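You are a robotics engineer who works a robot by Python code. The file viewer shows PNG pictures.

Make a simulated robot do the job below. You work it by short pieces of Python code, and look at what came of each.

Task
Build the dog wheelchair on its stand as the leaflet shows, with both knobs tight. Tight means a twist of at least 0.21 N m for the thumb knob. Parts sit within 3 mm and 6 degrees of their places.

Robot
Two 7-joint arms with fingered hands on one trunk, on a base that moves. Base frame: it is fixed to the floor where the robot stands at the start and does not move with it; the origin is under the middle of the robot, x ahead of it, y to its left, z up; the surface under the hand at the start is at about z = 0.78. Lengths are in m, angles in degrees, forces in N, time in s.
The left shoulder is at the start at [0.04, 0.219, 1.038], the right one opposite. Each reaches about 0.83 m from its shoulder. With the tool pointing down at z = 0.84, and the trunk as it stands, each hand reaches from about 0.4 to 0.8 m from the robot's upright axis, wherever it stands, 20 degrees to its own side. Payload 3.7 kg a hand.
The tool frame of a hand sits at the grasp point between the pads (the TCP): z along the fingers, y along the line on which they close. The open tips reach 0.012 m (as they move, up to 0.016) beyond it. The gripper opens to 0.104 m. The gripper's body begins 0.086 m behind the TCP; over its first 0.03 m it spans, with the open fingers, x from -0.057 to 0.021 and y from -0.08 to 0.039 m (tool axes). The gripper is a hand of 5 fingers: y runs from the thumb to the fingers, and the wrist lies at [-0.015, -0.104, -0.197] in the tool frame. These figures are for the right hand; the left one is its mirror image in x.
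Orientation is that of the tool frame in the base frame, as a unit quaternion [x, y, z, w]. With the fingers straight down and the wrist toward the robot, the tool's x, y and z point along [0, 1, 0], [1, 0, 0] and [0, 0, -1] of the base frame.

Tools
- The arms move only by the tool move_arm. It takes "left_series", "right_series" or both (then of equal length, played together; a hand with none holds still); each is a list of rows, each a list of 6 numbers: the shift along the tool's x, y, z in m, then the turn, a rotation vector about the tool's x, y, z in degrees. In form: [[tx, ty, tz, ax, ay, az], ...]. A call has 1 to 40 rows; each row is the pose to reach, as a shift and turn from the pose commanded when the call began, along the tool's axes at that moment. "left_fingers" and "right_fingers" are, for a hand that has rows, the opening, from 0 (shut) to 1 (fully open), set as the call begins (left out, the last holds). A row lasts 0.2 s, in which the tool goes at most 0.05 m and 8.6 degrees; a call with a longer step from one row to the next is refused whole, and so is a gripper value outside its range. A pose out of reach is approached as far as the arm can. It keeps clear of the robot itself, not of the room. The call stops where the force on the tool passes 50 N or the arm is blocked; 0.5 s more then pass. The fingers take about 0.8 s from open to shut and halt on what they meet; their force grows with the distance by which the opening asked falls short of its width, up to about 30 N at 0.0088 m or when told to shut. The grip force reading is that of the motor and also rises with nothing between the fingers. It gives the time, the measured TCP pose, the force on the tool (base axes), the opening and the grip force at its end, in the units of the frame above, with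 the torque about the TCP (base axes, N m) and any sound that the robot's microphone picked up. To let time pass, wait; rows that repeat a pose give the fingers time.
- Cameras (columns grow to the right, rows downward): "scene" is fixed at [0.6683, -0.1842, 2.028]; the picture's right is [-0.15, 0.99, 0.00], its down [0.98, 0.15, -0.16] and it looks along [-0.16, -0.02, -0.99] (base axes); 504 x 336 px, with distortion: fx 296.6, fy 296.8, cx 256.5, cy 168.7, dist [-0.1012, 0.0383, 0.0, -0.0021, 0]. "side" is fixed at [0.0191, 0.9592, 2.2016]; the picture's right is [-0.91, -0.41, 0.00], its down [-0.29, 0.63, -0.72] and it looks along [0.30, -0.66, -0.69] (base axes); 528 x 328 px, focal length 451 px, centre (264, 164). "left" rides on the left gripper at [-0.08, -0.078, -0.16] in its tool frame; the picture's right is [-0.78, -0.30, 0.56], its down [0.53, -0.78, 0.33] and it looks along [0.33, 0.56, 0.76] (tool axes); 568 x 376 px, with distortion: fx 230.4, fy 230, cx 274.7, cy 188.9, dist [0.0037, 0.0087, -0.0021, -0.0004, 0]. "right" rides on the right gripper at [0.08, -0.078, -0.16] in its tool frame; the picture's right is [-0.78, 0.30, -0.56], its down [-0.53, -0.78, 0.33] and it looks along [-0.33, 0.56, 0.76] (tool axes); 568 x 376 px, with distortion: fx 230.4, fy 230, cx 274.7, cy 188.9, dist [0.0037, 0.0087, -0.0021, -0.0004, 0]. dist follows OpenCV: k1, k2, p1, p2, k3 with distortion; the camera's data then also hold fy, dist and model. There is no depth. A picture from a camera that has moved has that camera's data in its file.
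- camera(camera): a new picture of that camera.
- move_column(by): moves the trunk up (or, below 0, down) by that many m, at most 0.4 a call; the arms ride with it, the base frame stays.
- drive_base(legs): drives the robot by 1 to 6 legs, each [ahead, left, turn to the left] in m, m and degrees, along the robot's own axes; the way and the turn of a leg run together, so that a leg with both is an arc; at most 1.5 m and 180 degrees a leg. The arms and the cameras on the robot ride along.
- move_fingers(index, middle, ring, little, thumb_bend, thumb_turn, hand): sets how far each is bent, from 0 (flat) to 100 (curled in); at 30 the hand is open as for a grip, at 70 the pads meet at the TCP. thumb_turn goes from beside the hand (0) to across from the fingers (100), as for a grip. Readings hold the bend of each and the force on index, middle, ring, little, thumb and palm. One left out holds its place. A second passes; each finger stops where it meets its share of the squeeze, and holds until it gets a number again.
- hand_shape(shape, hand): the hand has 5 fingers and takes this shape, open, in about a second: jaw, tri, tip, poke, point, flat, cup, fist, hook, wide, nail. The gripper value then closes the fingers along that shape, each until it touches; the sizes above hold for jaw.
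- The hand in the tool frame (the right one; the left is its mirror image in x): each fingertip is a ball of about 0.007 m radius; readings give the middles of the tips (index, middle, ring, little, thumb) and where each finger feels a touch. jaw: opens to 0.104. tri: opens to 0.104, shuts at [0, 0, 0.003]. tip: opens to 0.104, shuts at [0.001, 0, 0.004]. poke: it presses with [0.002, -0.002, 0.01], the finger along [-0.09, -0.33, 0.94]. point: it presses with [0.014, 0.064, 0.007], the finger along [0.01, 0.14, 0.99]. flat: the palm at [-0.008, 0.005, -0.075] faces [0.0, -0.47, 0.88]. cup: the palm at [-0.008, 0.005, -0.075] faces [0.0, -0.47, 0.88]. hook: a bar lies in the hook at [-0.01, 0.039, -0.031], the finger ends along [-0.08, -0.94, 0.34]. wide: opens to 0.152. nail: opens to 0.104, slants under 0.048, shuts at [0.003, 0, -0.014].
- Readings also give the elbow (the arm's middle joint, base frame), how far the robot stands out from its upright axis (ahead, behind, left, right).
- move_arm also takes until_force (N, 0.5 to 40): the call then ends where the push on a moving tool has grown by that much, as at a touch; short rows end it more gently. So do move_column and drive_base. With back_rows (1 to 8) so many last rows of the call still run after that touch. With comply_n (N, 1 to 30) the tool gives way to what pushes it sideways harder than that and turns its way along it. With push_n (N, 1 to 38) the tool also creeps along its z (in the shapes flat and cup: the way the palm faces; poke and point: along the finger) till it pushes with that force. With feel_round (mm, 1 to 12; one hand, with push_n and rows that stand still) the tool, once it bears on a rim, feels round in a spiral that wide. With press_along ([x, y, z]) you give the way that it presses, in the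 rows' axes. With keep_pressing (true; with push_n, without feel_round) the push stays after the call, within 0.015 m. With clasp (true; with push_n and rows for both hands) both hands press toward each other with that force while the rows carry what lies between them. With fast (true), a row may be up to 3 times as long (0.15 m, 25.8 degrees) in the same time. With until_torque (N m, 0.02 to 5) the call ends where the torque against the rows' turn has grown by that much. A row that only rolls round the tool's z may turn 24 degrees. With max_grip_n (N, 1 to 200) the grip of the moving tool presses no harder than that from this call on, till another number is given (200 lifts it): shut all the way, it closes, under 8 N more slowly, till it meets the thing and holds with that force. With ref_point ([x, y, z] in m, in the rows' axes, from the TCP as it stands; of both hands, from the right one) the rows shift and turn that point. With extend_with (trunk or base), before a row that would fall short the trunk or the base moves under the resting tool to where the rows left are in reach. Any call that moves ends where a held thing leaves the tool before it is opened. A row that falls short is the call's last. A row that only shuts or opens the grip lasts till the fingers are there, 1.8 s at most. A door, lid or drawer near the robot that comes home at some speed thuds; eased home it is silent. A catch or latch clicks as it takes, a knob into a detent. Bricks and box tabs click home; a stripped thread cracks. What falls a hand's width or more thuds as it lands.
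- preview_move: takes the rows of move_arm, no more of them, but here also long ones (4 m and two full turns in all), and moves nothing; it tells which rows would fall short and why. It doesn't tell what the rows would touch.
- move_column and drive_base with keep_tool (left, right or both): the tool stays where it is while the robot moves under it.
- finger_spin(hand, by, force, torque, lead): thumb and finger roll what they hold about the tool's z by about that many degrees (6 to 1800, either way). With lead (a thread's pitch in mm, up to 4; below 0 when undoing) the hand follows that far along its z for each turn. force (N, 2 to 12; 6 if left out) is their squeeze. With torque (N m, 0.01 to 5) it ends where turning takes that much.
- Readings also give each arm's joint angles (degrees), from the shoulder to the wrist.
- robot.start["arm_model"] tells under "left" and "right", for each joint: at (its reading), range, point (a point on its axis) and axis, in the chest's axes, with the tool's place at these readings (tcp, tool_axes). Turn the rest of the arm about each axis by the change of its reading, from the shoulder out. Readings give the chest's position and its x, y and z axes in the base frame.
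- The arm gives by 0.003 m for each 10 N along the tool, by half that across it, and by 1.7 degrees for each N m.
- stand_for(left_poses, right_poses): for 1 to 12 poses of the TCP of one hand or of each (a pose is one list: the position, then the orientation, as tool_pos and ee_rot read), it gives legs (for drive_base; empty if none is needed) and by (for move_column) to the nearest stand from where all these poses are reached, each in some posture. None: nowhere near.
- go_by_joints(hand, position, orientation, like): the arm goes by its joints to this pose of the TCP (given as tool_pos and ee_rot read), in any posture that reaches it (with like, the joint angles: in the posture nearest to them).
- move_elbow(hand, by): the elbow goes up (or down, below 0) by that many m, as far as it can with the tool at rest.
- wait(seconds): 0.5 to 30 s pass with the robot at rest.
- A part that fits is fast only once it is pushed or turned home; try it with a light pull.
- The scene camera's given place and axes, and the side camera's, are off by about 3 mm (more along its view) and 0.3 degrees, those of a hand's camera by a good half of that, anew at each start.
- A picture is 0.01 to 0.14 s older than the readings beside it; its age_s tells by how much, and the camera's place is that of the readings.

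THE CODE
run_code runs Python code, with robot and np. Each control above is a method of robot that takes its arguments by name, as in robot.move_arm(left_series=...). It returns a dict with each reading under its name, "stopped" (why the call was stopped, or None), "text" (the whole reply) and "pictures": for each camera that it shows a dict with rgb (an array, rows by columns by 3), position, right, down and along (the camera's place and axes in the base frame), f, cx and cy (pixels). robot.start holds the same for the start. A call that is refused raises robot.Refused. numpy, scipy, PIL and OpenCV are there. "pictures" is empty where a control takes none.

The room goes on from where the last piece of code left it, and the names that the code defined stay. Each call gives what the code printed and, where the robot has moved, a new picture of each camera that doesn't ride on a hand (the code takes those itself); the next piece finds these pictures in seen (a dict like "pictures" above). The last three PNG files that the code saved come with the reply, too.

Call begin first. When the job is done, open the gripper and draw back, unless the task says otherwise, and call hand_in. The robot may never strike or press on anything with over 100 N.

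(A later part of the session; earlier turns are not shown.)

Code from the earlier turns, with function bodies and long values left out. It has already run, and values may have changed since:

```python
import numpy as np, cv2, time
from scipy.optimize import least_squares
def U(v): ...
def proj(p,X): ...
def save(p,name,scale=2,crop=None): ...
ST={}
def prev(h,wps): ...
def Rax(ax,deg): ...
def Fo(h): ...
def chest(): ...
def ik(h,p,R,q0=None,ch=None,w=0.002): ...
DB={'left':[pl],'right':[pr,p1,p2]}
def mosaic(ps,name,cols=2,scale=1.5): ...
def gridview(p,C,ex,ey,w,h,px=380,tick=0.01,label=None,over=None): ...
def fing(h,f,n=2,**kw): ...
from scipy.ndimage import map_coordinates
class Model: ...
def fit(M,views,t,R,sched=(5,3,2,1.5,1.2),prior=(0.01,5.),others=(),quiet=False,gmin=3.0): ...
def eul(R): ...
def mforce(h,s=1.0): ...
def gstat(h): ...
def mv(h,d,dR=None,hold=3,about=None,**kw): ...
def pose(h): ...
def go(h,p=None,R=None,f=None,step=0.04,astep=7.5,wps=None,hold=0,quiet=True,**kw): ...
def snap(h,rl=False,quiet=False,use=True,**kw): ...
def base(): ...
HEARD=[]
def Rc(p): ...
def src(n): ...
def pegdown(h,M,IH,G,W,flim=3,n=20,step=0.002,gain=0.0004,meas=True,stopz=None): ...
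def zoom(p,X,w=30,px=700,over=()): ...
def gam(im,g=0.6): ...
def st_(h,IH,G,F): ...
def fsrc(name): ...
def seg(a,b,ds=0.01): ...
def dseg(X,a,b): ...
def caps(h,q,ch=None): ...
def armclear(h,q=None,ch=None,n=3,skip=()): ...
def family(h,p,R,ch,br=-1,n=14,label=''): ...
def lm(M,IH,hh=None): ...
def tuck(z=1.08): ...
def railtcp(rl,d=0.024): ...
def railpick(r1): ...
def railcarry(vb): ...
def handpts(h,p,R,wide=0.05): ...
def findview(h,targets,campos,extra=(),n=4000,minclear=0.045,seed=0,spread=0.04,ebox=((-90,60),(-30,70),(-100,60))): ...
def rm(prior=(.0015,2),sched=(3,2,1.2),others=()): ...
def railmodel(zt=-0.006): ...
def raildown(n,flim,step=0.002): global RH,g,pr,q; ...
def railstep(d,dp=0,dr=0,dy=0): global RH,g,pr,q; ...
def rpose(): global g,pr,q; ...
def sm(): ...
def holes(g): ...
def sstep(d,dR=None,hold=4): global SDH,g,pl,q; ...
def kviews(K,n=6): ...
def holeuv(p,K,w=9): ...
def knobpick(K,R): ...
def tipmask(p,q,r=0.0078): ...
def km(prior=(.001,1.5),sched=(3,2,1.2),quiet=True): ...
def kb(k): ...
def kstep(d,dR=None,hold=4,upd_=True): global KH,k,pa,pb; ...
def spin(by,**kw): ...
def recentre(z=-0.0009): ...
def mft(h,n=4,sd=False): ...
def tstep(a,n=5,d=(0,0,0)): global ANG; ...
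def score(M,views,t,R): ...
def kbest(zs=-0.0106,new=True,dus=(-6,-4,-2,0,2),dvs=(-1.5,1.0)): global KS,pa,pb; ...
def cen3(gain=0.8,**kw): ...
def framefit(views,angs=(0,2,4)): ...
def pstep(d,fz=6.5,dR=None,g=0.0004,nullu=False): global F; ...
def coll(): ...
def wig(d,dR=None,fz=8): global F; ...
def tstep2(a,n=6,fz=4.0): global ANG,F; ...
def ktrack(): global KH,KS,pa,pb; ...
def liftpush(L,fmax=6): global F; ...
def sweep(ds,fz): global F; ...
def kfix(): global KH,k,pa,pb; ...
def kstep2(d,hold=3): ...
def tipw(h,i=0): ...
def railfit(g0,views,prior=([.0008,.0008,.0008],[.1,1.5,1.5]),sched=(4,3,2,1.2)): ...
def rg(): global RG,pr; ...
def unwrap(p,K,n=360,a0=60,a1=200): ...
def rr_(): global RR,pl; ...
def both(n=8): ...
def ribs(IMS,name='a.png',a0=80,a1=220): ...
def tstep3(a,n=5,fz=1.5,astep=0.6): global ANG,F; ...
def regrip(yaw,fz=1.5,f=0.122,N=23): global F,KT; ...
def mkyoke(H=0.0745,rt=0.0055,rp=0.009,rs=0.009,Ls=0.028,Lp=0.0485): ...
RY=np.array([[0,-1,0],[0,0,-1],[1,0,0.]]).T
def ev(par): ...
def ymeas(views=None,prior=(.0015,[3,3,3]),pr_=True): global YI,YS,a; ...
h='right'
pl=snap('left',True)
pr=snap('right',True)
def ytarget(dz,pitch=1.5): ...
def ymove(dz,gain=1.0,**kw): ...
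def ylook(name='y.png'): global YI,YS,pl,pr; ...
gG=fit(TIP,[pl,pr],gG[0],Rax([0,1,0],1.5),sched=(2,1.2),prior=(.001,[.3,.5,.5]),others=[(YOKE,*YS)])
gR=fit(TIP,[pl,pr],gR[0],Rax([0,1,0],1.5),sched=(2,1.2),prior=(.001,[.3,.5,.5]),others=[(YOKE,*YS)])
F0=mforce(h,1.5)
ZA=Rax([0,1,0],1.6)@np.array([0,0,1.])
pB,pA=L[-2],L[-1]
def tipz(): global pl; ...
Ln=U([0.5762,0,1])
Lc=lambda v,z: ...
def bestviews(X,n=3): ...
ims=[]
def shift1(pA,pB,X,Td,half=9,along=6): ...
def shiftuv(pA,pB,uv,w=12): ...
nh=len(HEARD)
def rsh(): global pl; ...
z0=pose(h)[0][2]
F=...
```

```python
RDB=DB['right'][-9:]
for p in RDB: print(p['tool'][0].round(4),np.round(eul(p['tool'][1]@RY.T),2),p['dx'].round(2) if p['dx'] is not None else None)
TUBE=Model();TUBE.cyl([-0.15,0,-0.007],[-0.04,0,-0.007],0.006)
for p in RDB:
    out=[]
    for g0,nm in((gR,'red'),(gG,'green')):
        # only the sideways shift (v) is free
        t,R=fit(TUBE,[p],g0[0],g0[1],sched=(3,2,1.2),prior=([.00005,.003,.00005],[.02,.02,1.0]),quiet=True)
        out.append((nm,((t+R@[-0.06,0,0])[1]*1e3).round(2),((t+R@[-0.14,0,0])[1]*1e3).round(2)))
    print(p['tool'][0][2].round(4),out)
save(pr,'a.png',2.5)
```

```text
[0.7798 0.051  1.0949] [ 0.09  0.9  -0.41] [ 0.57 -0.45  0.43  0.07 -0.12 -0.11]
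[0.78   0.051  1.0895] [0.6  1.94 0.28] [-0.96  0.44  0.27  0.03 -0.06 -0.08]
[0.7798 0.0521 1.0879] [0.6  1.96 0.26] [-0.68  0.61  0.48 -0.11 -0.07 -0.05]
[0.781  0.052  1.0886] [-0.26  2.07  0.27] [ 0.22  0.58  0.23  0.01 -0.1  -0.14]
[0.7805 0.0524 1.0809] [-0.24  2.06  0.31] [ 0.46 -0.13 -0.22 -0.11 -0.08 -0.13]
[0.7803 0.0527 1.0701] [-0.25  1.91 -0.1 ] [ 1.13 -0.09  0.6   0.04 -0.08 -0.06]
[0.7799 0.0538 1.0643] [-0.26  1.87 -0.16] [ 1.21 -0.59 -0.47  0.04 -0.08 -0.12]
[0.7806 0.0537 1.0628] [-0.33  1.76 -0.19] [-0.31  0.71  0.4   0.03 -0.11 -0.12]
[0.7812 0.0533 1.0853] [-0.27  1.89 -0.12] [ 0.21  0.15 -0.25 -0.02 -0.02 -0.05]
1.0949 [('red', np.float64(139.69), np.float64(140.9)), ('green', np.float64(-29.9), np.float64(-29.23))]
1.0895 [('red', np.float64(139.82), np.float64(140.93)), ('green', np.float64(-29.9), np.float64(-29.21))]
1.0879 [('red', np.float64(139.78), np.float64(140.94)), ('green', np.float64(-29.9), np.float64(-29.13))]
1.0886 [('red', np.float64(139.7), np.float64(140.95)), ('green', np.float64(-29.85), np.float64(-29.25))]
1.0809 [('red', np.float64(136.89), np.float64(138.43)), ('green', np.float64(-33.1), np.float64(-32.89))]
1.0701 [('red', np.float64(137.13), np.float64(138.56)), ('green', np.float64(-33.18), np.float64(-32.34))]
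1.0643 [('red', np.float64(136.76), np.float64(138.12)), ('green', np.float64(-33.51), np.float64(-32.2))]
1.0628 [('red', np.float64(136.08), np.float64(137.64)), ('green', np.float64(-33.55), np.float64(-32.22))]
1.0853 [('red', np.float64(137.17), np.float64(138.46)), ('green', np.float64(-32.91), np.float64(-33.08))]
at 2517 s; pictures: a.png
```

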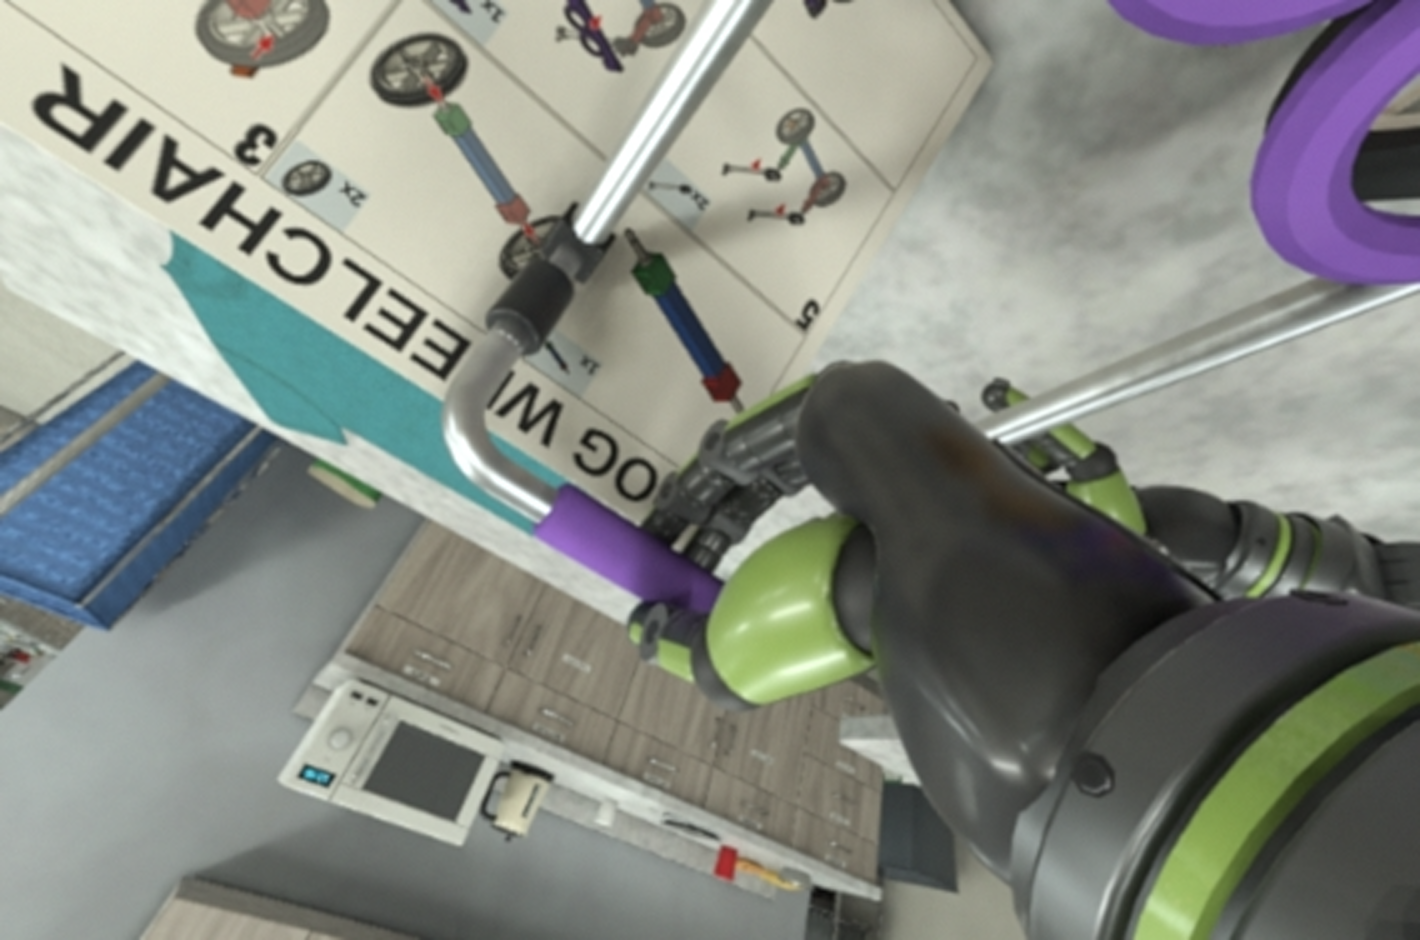

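```python
def prof(p,u_,v0,z,hw=0.012):
    vs=np.arange(-hw,hw,0.0001);us=np.arange(-0.008,0.0081,0.001)
    X=np.array([[u_+a,v0+b,z-a*0.02] for a in us for b in vs]);q=proj(p,X)
    return vs+v0,map_coordinates(p['rgb'].astype(float).mean(2),[q[:,1],q[:,0]],order=3,mode='nearest').reshape(len(us),-1).mean(0)
rows=[]
for p in RDB:
    r_=[]
    for u_,v0 in((0.74,-0.031),(0.70,-0.031),(0.70,0.138),(0.66,0.138)):
        vs,g=prof(p,u_,v0,0.985+(0.78-u_)*0.02);r_.append(np.tile(g,(40,1)));r_.append(np.zeros((40,6)))
    rows.append(np.hstack(r_));rows.append(np.zeros((3,rows[-1].shape[1])))
im=np.vstack(rows).clip(0,255).astype(np.uint8);im=np.dstack([im]*3).copy()
for k in range(4): im[:,k*246+120]=(255,0,0)
save(im,'a.png',1.5)
```

```text
at 2517 s; pictures: a.png
```

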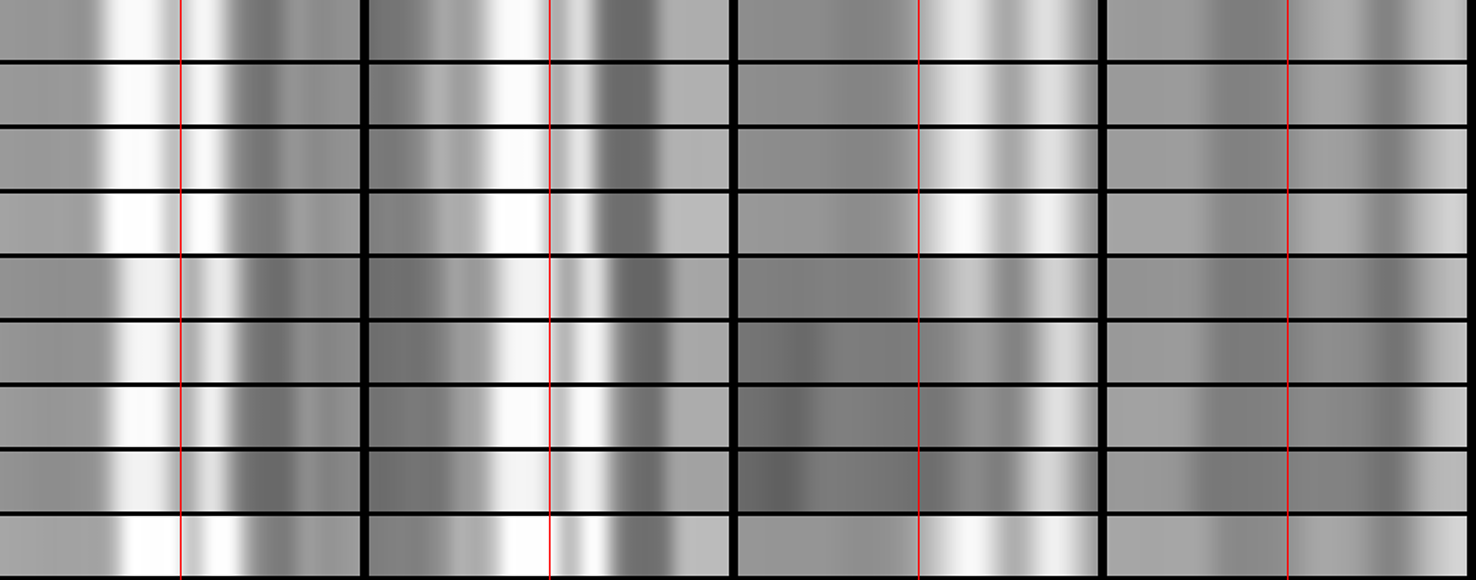

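```python
nh=len(HEARD)
def gsh(p):
    out=[]
    for u_,v0 in((0.74,-0.031),(0.70,-0.031)):
        vs,g=prof(p,u_,v0,0.985+(0.78-u_)*0.02);_,g0=prof(RDB[3],u_,v0,0.985+(0.78-u_)*0.02)
        a=np.gradient(g0);b=np.gradient(g);cs=[(np.dot(a[40:-40],b[40+k:len(b)-40+k])/np.linalg.norm(b[40+k:len(b)-40+k]),k) for k in range(-35,36)]
        out.append(max(cs)[1]/10)
    return out
print([gsh(p) for p in RDB])
def ystate(F):
    global pr
    pr=snap('right',True,quiet=True)
    print('tcp',(pr['tool'][0]*1e3).round(1),'F',F.round(2),'red',rsh(),'green',gsh(pr),HEARD[nh:])
F=mv(h,[0,-0.0013,0],hold=10)-F0;ystate(F)
for i in range(3):
    F=mv(h,-0.0012*ZA,hold=10)-F0;ystate(F)
    if np.linalg.norm(F)>0.5 or len(HEARD)>nh: break
ylook()
```

```text
[[0.0, 0.0], [0.0, 0.0], [0.0, 0.0], [0.0, 0.0], [1.0, 0.8], [0.8, 0.8], [0.5, 0.5], [0.5, 0.5], [1.2, 1.0]]
tcp [ 781.8   52.3 1086.2] F [ 0.15 -0.06  0.05] red ([0.05, 0.05, 0.1], [-0.0, -0.0], -0.1) green [1.2, 1.0] []
tcp [ 781.4   52.2 1085.4] F [ 0.12  0.15 -0.17] red ([0.05, 0.1, 0.15], [-0.0, -0.0], -0.0) green [1.1, 0.9] []
tcp [ 781.9   51.8 1084.2] F [0.01 0.93 0.46] red ([-0.2, -0.15, -0.0], [-0.2, -0.15], -0.05) green [0.8, 0.7] []
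yoke [0.7805 0.0531 1.0124] [-0.63  2.    0.06] pad in hand [-1.3 -2.   1.1]
 mouth-pin [ 0.1 -0.2 -2.7]
 mouth-pin [ 0.4 -0.2 -2.5]
at 2524 s; pictures: scene, side, y.png
```

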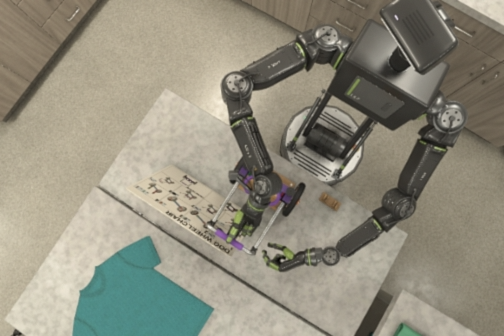

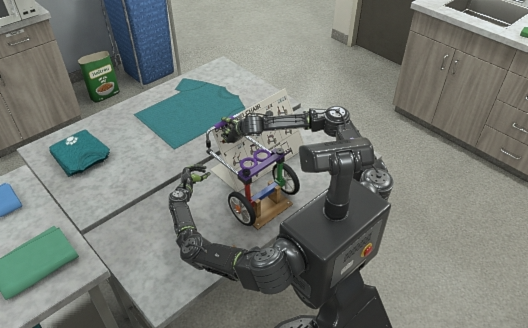

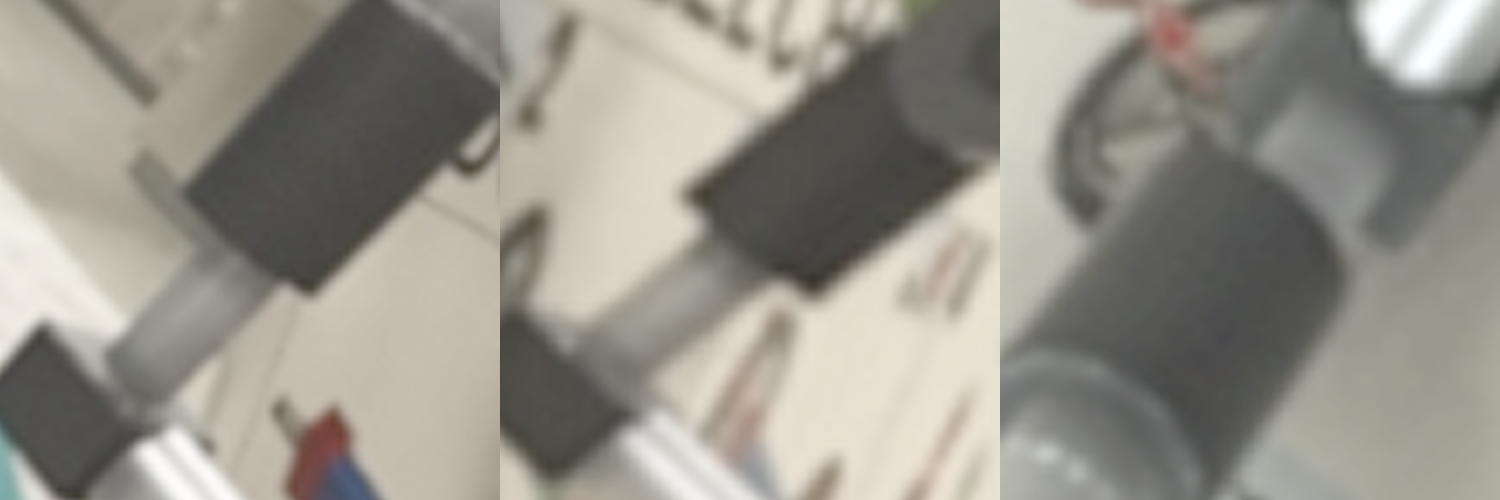

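```python
def ystep(dz,vt=0.0526,ut=None,hold=8):
    global F
    tp=pr['tool'][0]
    c=np.array([np.clip(F[0]*0.0003,-0.0003,0.0003) if abs(F[0])>0.4 else 0,np.clip((vt-tp[1])*0.7,-0.0006,0.0006) if abs(F[1])<0.3 else np.clip(F[1]*0.0006,-0.0006,0.0006),0])
    F=mv(h,c-dz*ZA,hold=hold)-F0;ystate(F)
ystep(0.0)
for i in range(7):
    ystep(0.0012 if np.linalg.norm(F)<0.5 else 0.0002)
    if np.linalg.norm(F)>0.9 or len(HEARD)>nh: break
```

```text
tcp [ 781.6   52.6 1083.8] F [0.04 0.39 0.03] red ([-0.0, -0.0, -0.05], [-0.0, -0.0], -0.0) green [0.9, 0.8] []
tcp [ 781.5   52.7 1083.3] F [0.34 0.1  0.15] red ([-0.05, -0.05, -0.0], [-0.05, -0.05], -0.05) green [0.8, 0.7] []
tcp [ 781.8   53.  1081.5] F [-0.13  0.31  0.05] red ([-0.2, -0.15, -0.1], [-0.15, -0.15], -0.15) green [0.6, 0.5] []
tcp [ 781.5   53.1 1080.8] F [-0.28 -0.05  0.14] red ([-0.05, -0.0, -0.0], [-0.0, -0.0], -0.1) green [0.8, 0.7] []
tcp [ 780.7   52.5 1079.4] F [ 0.09 -0.04 -0.24] red ([-0.05, -0.05, -0.05], [0.05, 0.05], -0.15) green [0.5, 0.5] []
tcp [ 780.    53.3 1077.5] F [ 0.16 -0.31  0.06] red ([-0.1, -0.1, -0.1], [0.05, 0.05], -0.3) green [0.6, 0.5] []
tcp [ 780.    53.2 1075.9] F [ 0.21  0.04 -0.23] red ([-0.1, -0.05, -0.1], [0.05, 0.05], -0.3) green [0.5, 0.5] []
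tcp [ 780.1   53.1 1074.3] F [ 0.29 -0.11 -0.01] red ([-0.1, -0.05, -0.1], [0.05, 0.05], -0.25) green [0.4, 0.4] []
at 2539 s; pictures: scene, side
```

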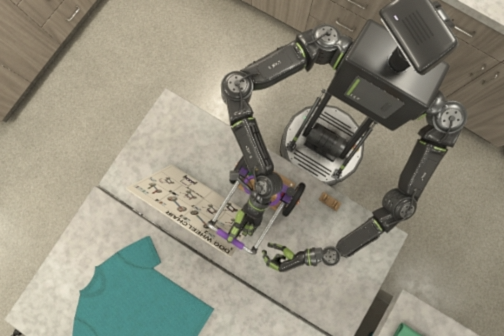

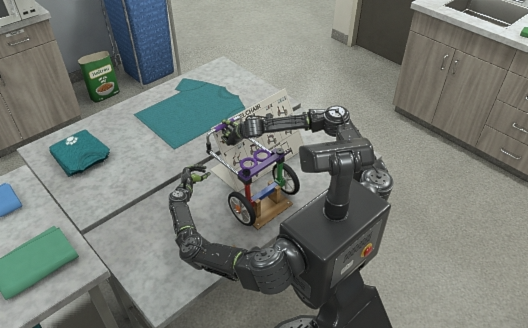

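```python
for i in range(10):
    ystep(0.0011 if np.linalg.norm(F[:2])<0.5 else 0.0002,vt=0.0530)
    if np.linalg.norm(F[:2])>0.9 or F[2]>0.5 or len(HEARD)>nh: break
ylook()
```

```text
tcp [ 780.6   53.2 1073.7] F [-0.15  0.   -0.14] red ([-0.15, -0.15, -0.15], [0.05, -0.0], -0.35) green [0.5, 0.4] []
tcp [ 780.5   53.2 1072.9] F [-0.22  0.19  0.05] red ([-0.1, -0.1, -0.1], [0.05, -0.0], -0.3) green [0.5, 0.5] []
tcp [ 780.1   51.9 1071.5] F [0.28 0.57 0.09] red ([-0.0, -0.0, 0.05], [0.1, 0.05], -0.1) green [0.3, 0.3] []
tcp [ 780.1   51.9 1071.5] F [ 0.24  0.07 -0.04] red ([-0.0, 0.05, 0.05], [0.1, 0.05], -0.05) green [0.3, 0.3] []
tcp [ 780.1   51.9 1071. ] F [ 0.07  0.07 -0.09] red ([-0.0, 0.05, 0.05], [0.1, 0.05], -0.05) green [0.2, 0.3] []
tcp [ 779.8   53.9 1069.5] F [ 0.2  -0.43 -0.28] red ([-0.05, -0.0, -0.05], [0.15, 0.1], -0.2) green [0.3, 0.3] []
tcp [ 780.2   53.9 1068. ] F [ 0.17  0.09 -0.04] red ([-0.15, -0.1, -0.15], [0.05, 0.05], -0.35) green [0.6, 0.7] []
tcp [ 779.9   53.7 1066.6] F [ 0.2  -0.12  0.18] red ([-0.3, -0.2, -0.15], [0.05, -0.0], -0.6) green [0.6, 0.6] []
tcp [ 780.5   52.9 1065.9] F [0.15 0.11 0.03] red ([-0.3, -0.25, -0.2], [-0.0, -0.0], -0.55) green [0.6, 0.6] []
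tcp [ 780.5   53.1 1065.3] F [0.25 0.07 0.93] red ([-0.5, -0.4, -0.35], [-0.15, -0.1], -0.6) green [0.6, 0.5] []
yoke [0.7786 0.0537 0.9933] [-0.47  2.23 -0.29] pad in hand [-1.  -1.8  0.9]
 mouth-pin [ -1.5   0.4 -21.2]
 mouth-pin [ -1.7   0.4 -22.1]
at 2558 s; pictures: scene, side, y.png
```

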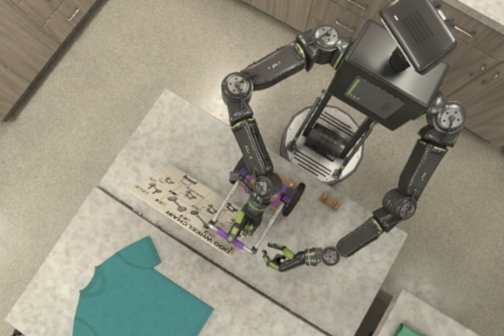

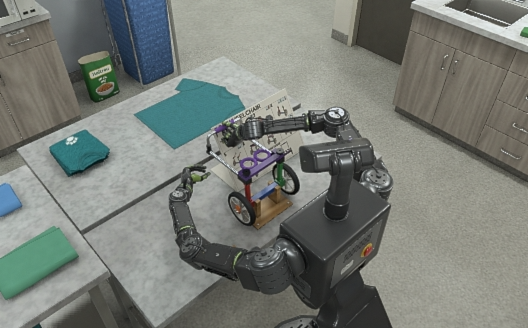

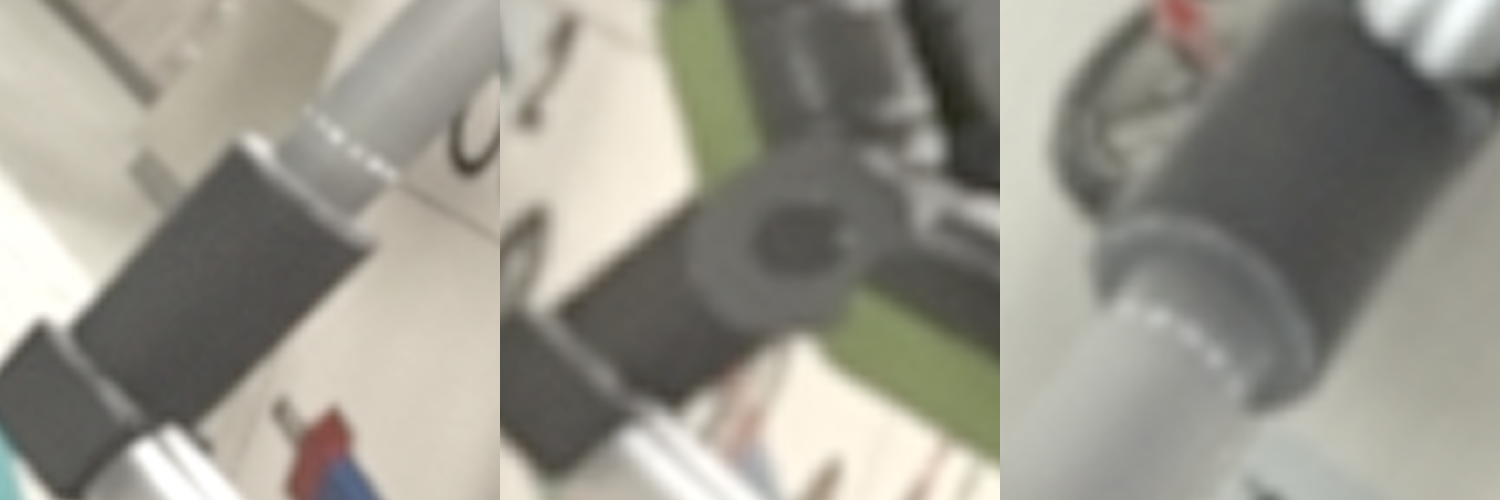

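```python
p0,R0=pose('left')
tg=p0+[0.015,0.0,-0.051]
X=handpts('left',tg,R0);print(X.min(0).round(3),X.max(0).round(3))
q_,e_=ik('left',tg,R0);print(e_,armclear('left',q_,n=3))
print('nearest to wheel',np.min(np.hypot(np.maximum(np.hypot(X[:,0]-0.546,X[:,2]-0.867)-0.08,0),np.maximum(np.abs(X[:,1]-0.178)-0.012,0))))
go('left',tg,R0,step=0.01,hold=2,until_force=3)
pl=snap('left',True);print(pl['position'],Fo('right').round(1),HEARD[nh:])
mosaic([gam(zoom(pl,[0.780,0.138,0.994],22,700)),gam(zoom(pl,[0.779,-0.031,0.994],14,700))],'a.png',2,1);save(pl,'b.png',2)
```

```text
[0.677 0.171 0.821] [0.829 0.392 1.01 ]
0.7200409464290708 [(82, 'wrist', 'table'), (88, 'hand', 'table'), (91, 'fore', 'table')]
nearest to wheel 0.10427763003371578
   **  left hand out of reach, approached as far as the arm can : row 5 (row 5: joint 4 at its end (1 is at the shoulder); short by 0.008 m and 0.0 degrees)
reloc left n 21 med 0.31 dx [-0.26 -0.06 -1.04  0.02 -0.06 -0.04]
[0.6916 0.3064 1.0078] [ 0.7  1.  -0.1] []
at 2561 s; pictures: scene, side, a.png, b.png
```

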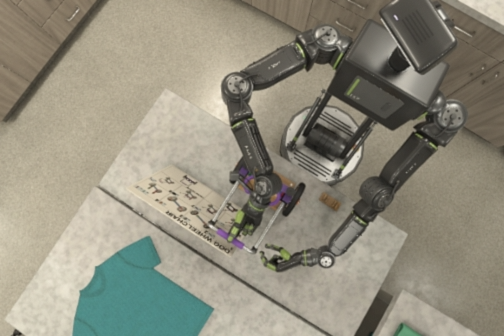

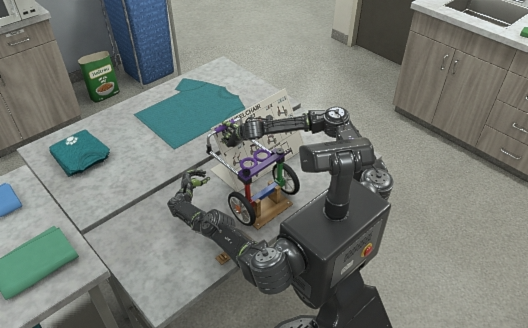

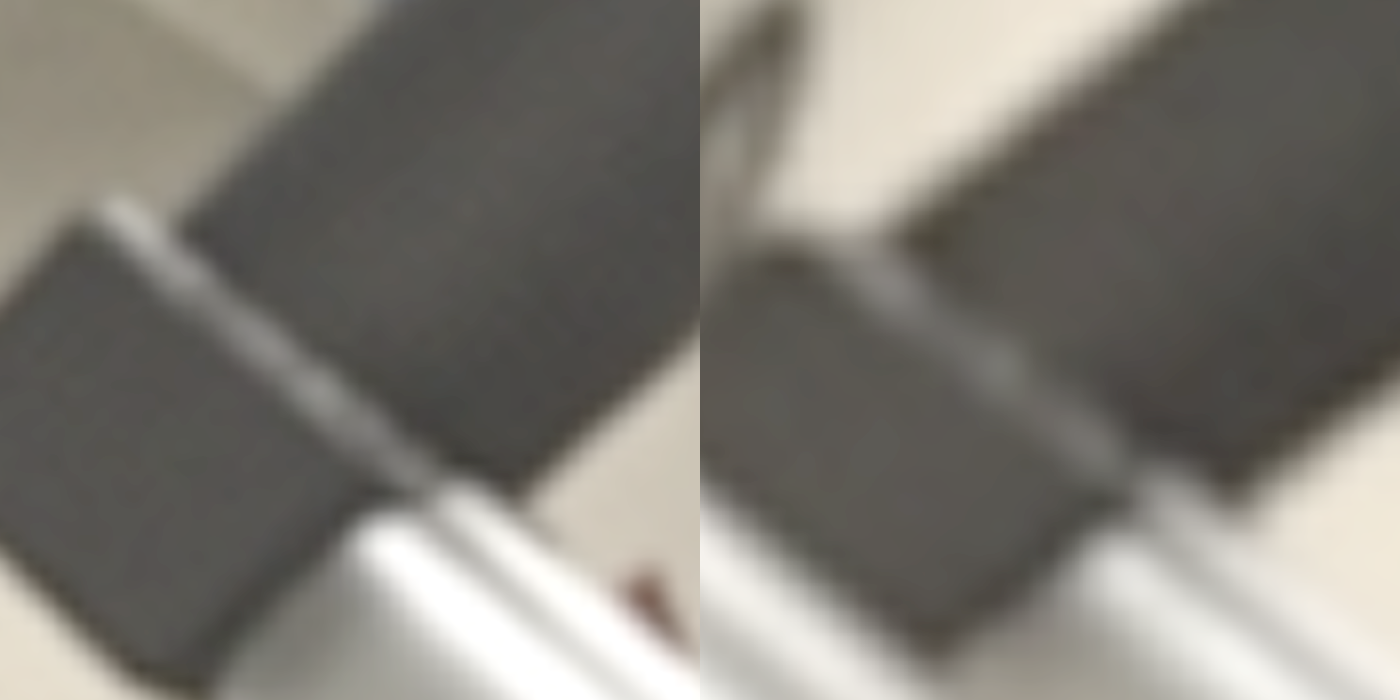

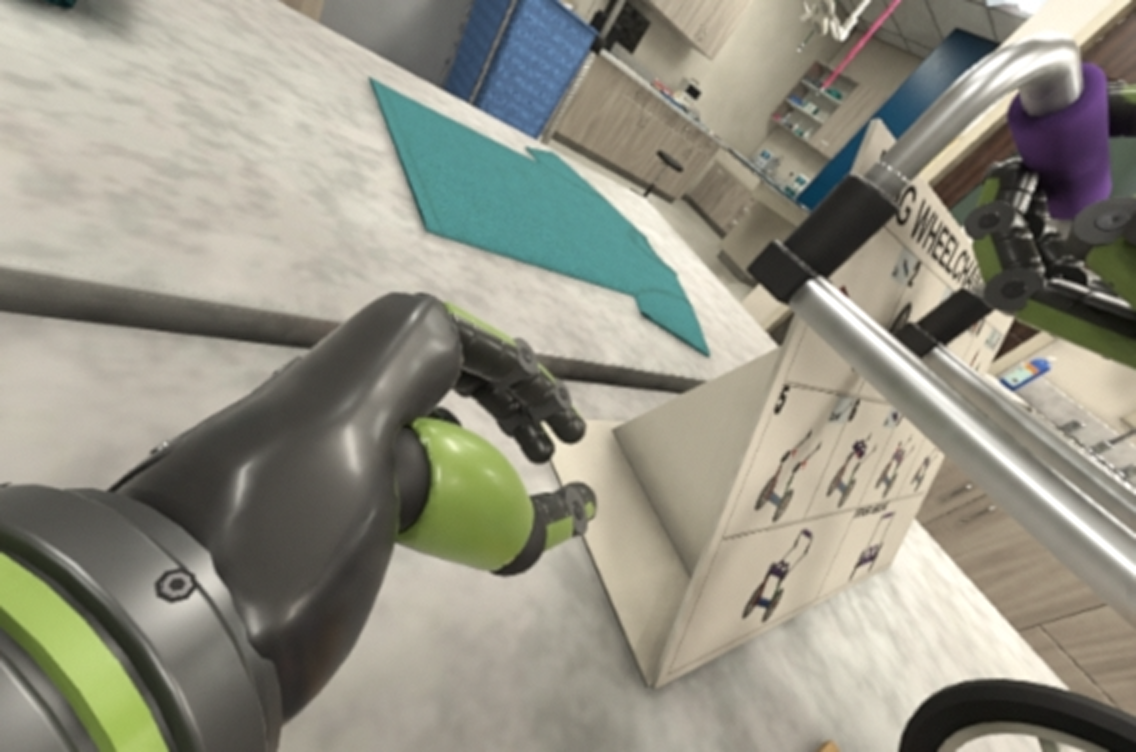

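```python
def gapline(p):
    out=[]
    for v0 in(0.138,-0.031):
        C=np.array([0.780,v0,0.992]);d=U((C-p['position'])*[1,1,0]);n=np.cross([0,0,1],d)
        zs=np.arange(-0.006,0.006,0.0001);g=0
        for a in np.arange(-0.004,0.0041,0.001):
            q=proj(p,C-d*0.009+n*a+np.outer(zs,[0,0,1]));g=g+map_coordinates(p['rgb'].astype(float).mean(2),[q[:,1],q[:,0]],order=3)/9
        k=g[20:-20].argmax()+20;bg=np.median(np.r_[g[:k-22],g[k+22:]]);w=np.maximum(g[k-20:k+21]-bg,0)
        out.append((round(float(w.sum()*0.1/bg),2),round(float((w*zs[k-20:k+21]).sum()/w.sum()*1e3),2)))
    return out
F=mforce(h,1.5)-F0;pr=snap('right',True,quiet=True);print(F.round(2),(pr['tool'][0]*1e3).round(1),gapline(pl),HEARD[nh:])
for i in range(9):
    c=np.clip(np.where(np.abs(F)>0.3,F,0)*[0.7,1,0]*0.0005,-0.0005,0.0005)
    F=mv(h,c-(0.0009 if abs(F[1])<0.6 else 0.0)*ZA,hold=6)-F0;pl=snap('left',False,quiet=True,use=False)
    print((pose(h)[0]*1e3).round(1),F.round(2),gapline(pl),HEARD[nh:])
    if F[2]>6.5 or np.linalg.norm(F[:2])>1.3 or len(HEARD)>nh: break
mosaic([gam(zoom(pl,[0.780,0.138,0.994],22,700)),gam(zoom(pl,[0.779,-0.031,0.994],14,700))],'a.png',2,1)
```

```text
[0.36 0.28 0.68] [ 780.4   52.8 1065.2] [(1.66, 0.67), (0.9, 0.32)] []
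[ 780.8   53.1 1064.3] [0.39 0.85 2.23] [(1.72, 0.71), (1.01, 0.62)] []
[ 780.9   53.5 1064.3] [0.38 0.98 1.76] [(1.85, 0.77), (1.05, 0.7)] []
[ 781.1   53.8 1064.3] [0.21 0.3  2.02] [(1.75, 0.75), (1.18, 0.65)] []
[ 781.2   53.9 1063.8] [ 0.12 -0.    2.82] [(1.67, 0.45), (1.02, 0.35)] []
[ 781.2   53.9 1062.9] [0.38 0.29 3.42] [(1.77, 0.3), (0.96, 0.12)] []
[ 781.5   53.9 1062.5] [ 1.51 -0.33  5.07] [(1.9, -0.04), (1.31, -0.08)] []
at 2572 s; pictures: scene, side, a.png
```

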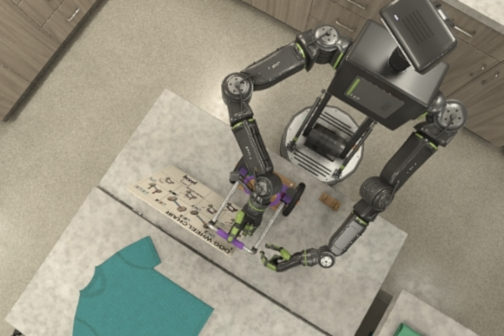

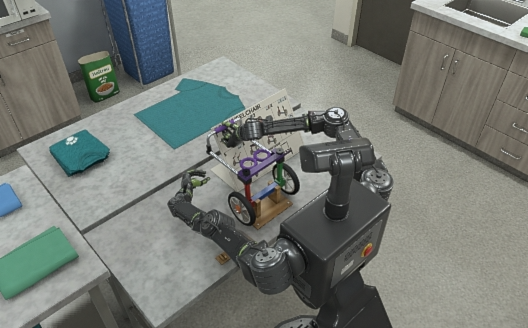

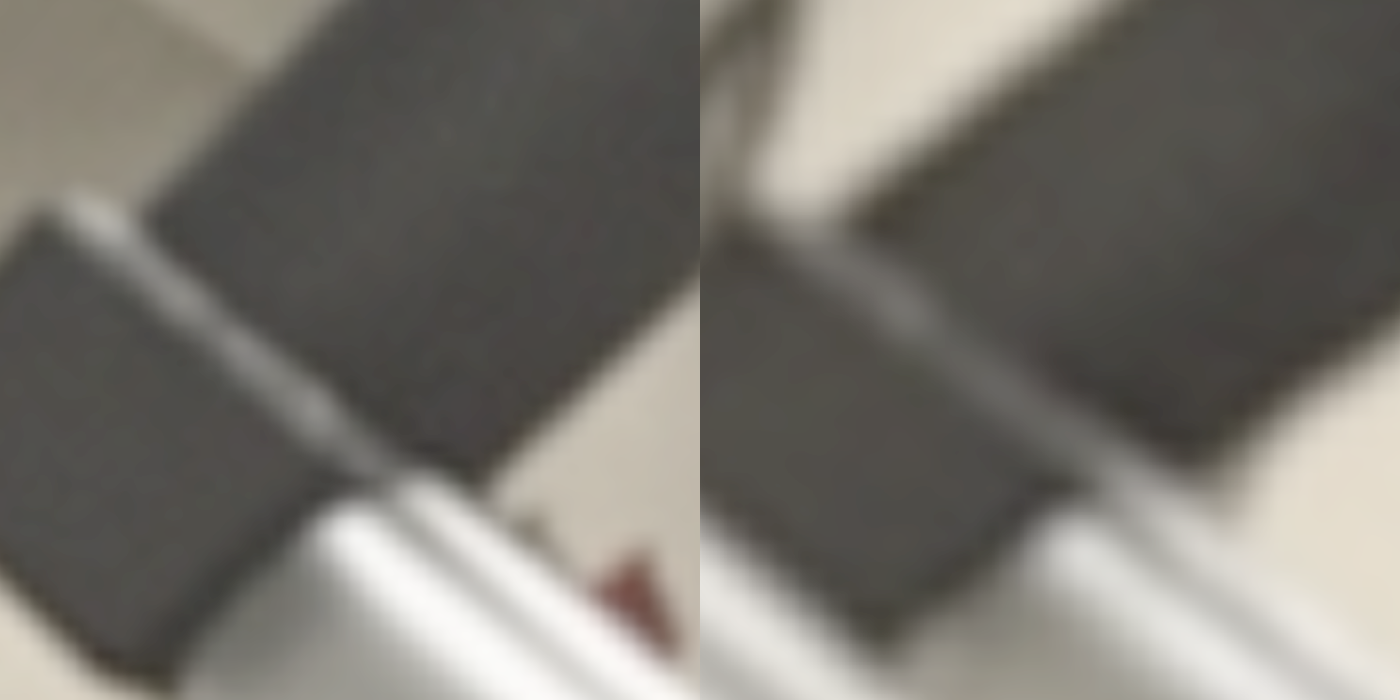

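```python
for i in range(8):
    c=np.clip(np.where(np.abs(F)>0.3,F,0)*[0.7,1,0]*0.0005,-0.0005,0.0005)
    F=mv(h,c+(0.0009 if F[2]>1.5 else 0.0004)*ZA,hold=6)-F0
    print((pose(h)[0]*1e3).round(1),F.round(2),HEARD[nh:])
    if F[2]<0.9 or len(HEARD)>nh: break
fsrc('handpts');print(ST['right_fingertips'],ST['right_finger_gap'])
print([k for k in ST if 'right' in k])
print(ST['left_joint angles'],chest())
```

```text
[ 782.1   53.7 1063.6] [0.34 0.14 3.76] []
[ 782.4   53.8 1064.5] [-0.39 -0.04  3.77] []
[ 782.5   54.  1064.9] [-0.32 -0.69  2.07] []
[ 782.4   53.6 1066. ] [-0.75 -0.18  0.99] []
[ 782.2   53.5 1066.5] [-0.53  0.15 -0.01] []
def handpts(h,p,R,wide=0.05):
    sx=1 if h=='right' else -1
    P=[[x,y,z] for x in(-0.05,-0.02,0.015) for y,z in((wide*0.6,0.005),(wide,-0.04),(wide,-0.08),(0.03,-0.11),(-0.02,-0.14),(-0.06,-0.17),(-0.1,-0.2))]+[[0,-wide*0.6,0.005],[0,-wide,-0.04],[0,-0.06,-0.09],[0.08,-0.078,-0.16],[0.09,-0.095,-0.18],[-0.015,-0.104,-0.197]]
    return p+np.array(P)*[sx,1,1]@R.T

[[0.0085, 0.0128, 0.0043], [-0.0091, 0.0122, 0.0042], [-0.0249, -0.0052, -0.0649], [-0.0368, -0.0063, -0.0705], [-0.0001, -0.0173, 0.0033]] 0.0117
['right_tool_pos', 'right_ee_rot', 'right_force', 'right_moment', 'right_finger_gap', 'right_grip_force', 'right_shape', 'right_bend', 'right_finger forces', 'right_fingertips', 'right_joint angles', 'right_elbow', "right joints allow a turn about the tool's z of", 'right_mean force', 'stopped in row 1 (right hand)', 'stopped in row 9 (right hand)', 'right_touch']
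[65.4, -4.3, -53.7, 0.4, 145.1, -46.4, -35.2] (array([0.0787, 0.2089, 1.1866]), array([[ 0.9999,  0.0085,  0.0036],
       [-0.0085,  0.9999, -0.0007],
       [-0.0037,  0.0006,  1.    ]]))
at 2579 s; pictures: scene, side
```

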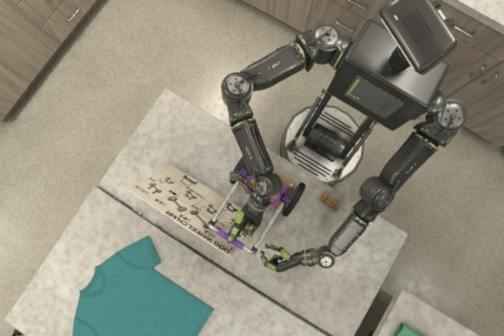

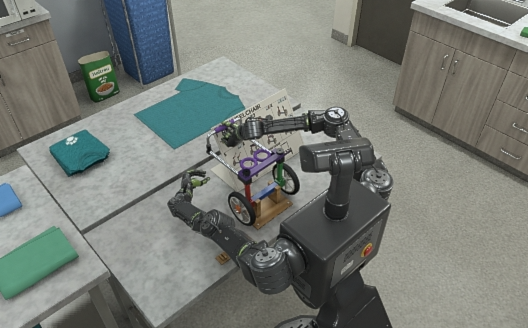

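```python
F=mv(h,[-0.0003,0,-0.0003],hold=5)-F0;print(F.round(2))
fing(h,0.12,3,max_grip_n=4);gstat(h)
fing(h,0.24,4);gstat(h)
fing(h,0.44,4);gstat(h)
print(mforce(h,1.0).round(2),HEARD[nh:])
pl=snap('left',True,quiet=True);pr=snap('right',True,quiet=True);print(gapline(pl))
mosaic([pl,pr],'a.png',2,1.4)
```

```text
[-0.24  0.27  0.4 ]
right t 2581.4 z 1.0661 gap 0.0124 ff [0.6, 0.8, 0.0, 0.0, 1.4] tips [[9, 13, 5], [-9, 12, 4], [0, -20, 3]] touch [[9.0, 6.8, 4.0], [-8.6, 6.3, 3.4], [-0.1, -11.2, 2.8]] F [ 0.4 -0.1  0.4] M [-0.   -0.02  0.01] 
right t 2582.8 z 1.0661 gap 0.023 ff [0.0, 0.0, 0.0, 0.0, 0.0] tips [[8, 20, 3], [-9, 19, 3], [0, -22, 2]] touch None F [-0.7  0.1 -0.2] M [-0.02 -0.03  0.02] 
right t 2584.4 z 1.0661 gap 0.0432 ff [0.1, 0.0, 0.0, 0.0, 0.1] tips [[9, 30, 4], [-9, 30, 4], [1, -30, 3]] touch None F [ 0.3  0.1 -0.3] M [0.02 0.05 0.01] 
[ 0.   -0.09 -0.22] []
[(1.71, 0.33), (1.23, 0.23)]
at 2585 s; pictures: scene, side, a.png
```

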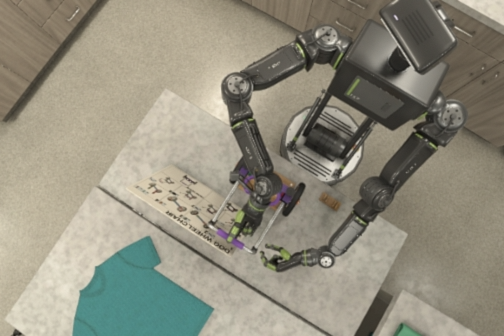

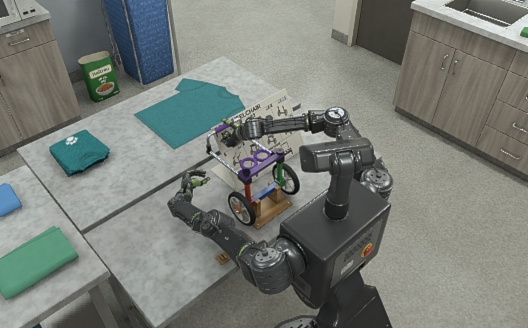

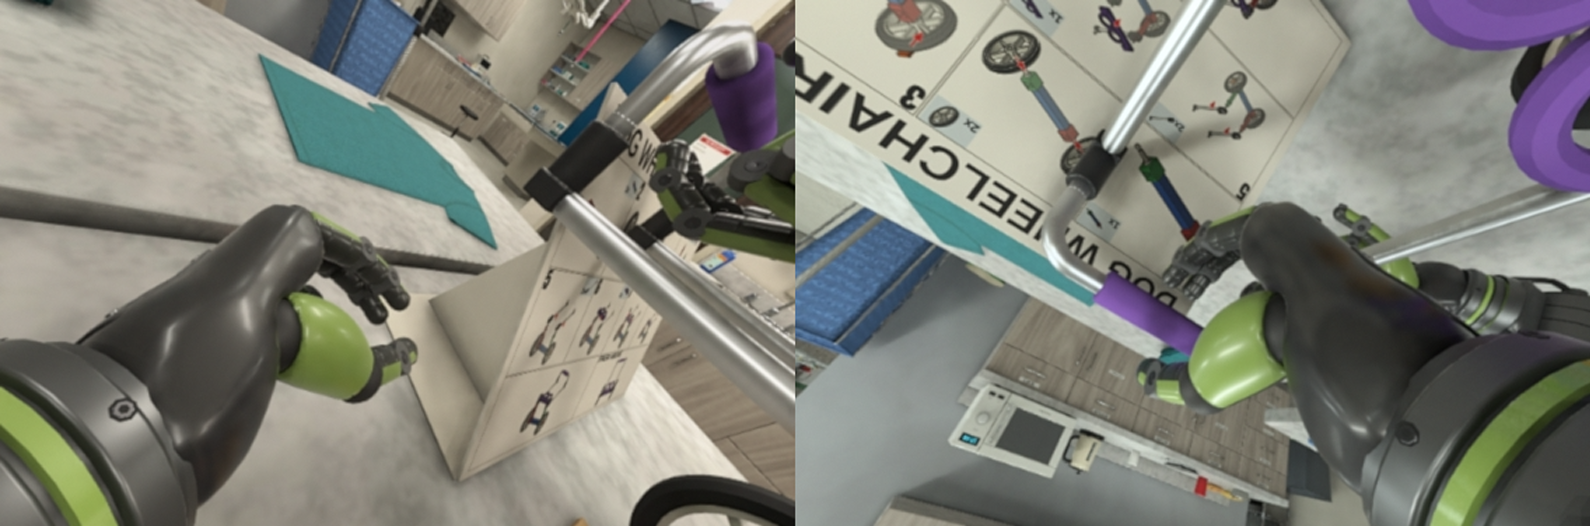

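```python
p0,R0=pose(h);R1=Rax([0,1,0],20)@R0
wl=[(p0+[-0.006,0,0.002],R1),(p0-R1[:,2]*0.042,R1),(p0-R1[:,2]*0.055+[-0.005,0,0.05],R1)]
x=prev(h,wl)
for w_ in wl:
    q_,e_=ik(h,*w_);print(round(e_,2),armclear(h,q_,n=2))
```

```text
every row is in reach
right fingertips at the last pose, as now bent (base frame): [[0.68, -0.235, 1.106], [0.687, -0.218, 1.106], [0.656, -0.188, 1.162], [0.655, -0.175, 1.166], [0.704, -0.235, 1.162]]
0.0 [(98, 'hand', 'saddle'), (122, 'wrist', 'saddle')]
0.0 [(107, 'hand', 'saddle'), (125, 'hand', 'red')]
0.0 [(161, 'hand', 'saddle'), (165, 'hand', 'red')]
at 2585 s; pictures: scene, side
```

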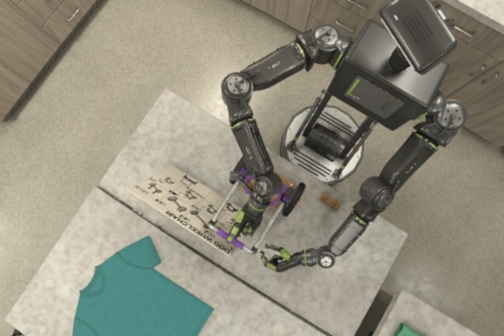

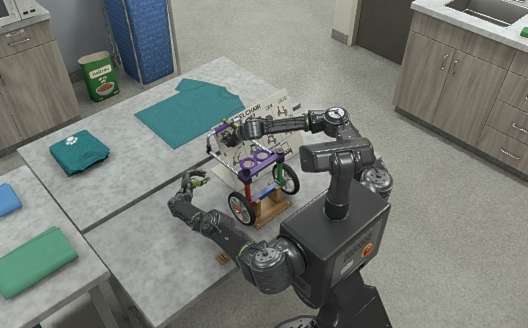

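```python
r=go(h,*wl[0],step=0.003,astep=1.5,hold=1,until_force=2.5);print(Fo(h).round(1),ST['right_finger forces'],HEARD[nh:])
if not r['stopped']:
    r=go(h,*wl[1],step=0.004,hold=1,until_force=2.5);print(Fo(h).round(1),ST['right_finger forces'],HEARD[nh:])
if not r['stopped']:
    r=go(h,*wl[2],step=0.005,hold=1,until_force=2.5);print(Fo(h).round(1),ST['right_finger forces'],HEARD[nh:])
pl=snap('left',True,quiet=True);pr=snap('right',True,quiet=True);print(gapline(pl))
mosaic([pl,pr],'a.png',2,1.4)
```

```text
[ 0.1  0.2 -0.3] [0.0, 0.1, 0.0, 0.0, 0.0, 0.1] []
[ 0.4 -0.4 -0.2] [0.1, 0.0, 0.0, 0.1, 0.1, 0.0] []
[ 0.  -0.5  0.3] [0.1, 0.1, 0.0, 0.0, 0.0, 0.2] []
[(1.86, 0.34), (1.06, 0.14)]
at 2594 s; pictures: scene, side, a.png
```

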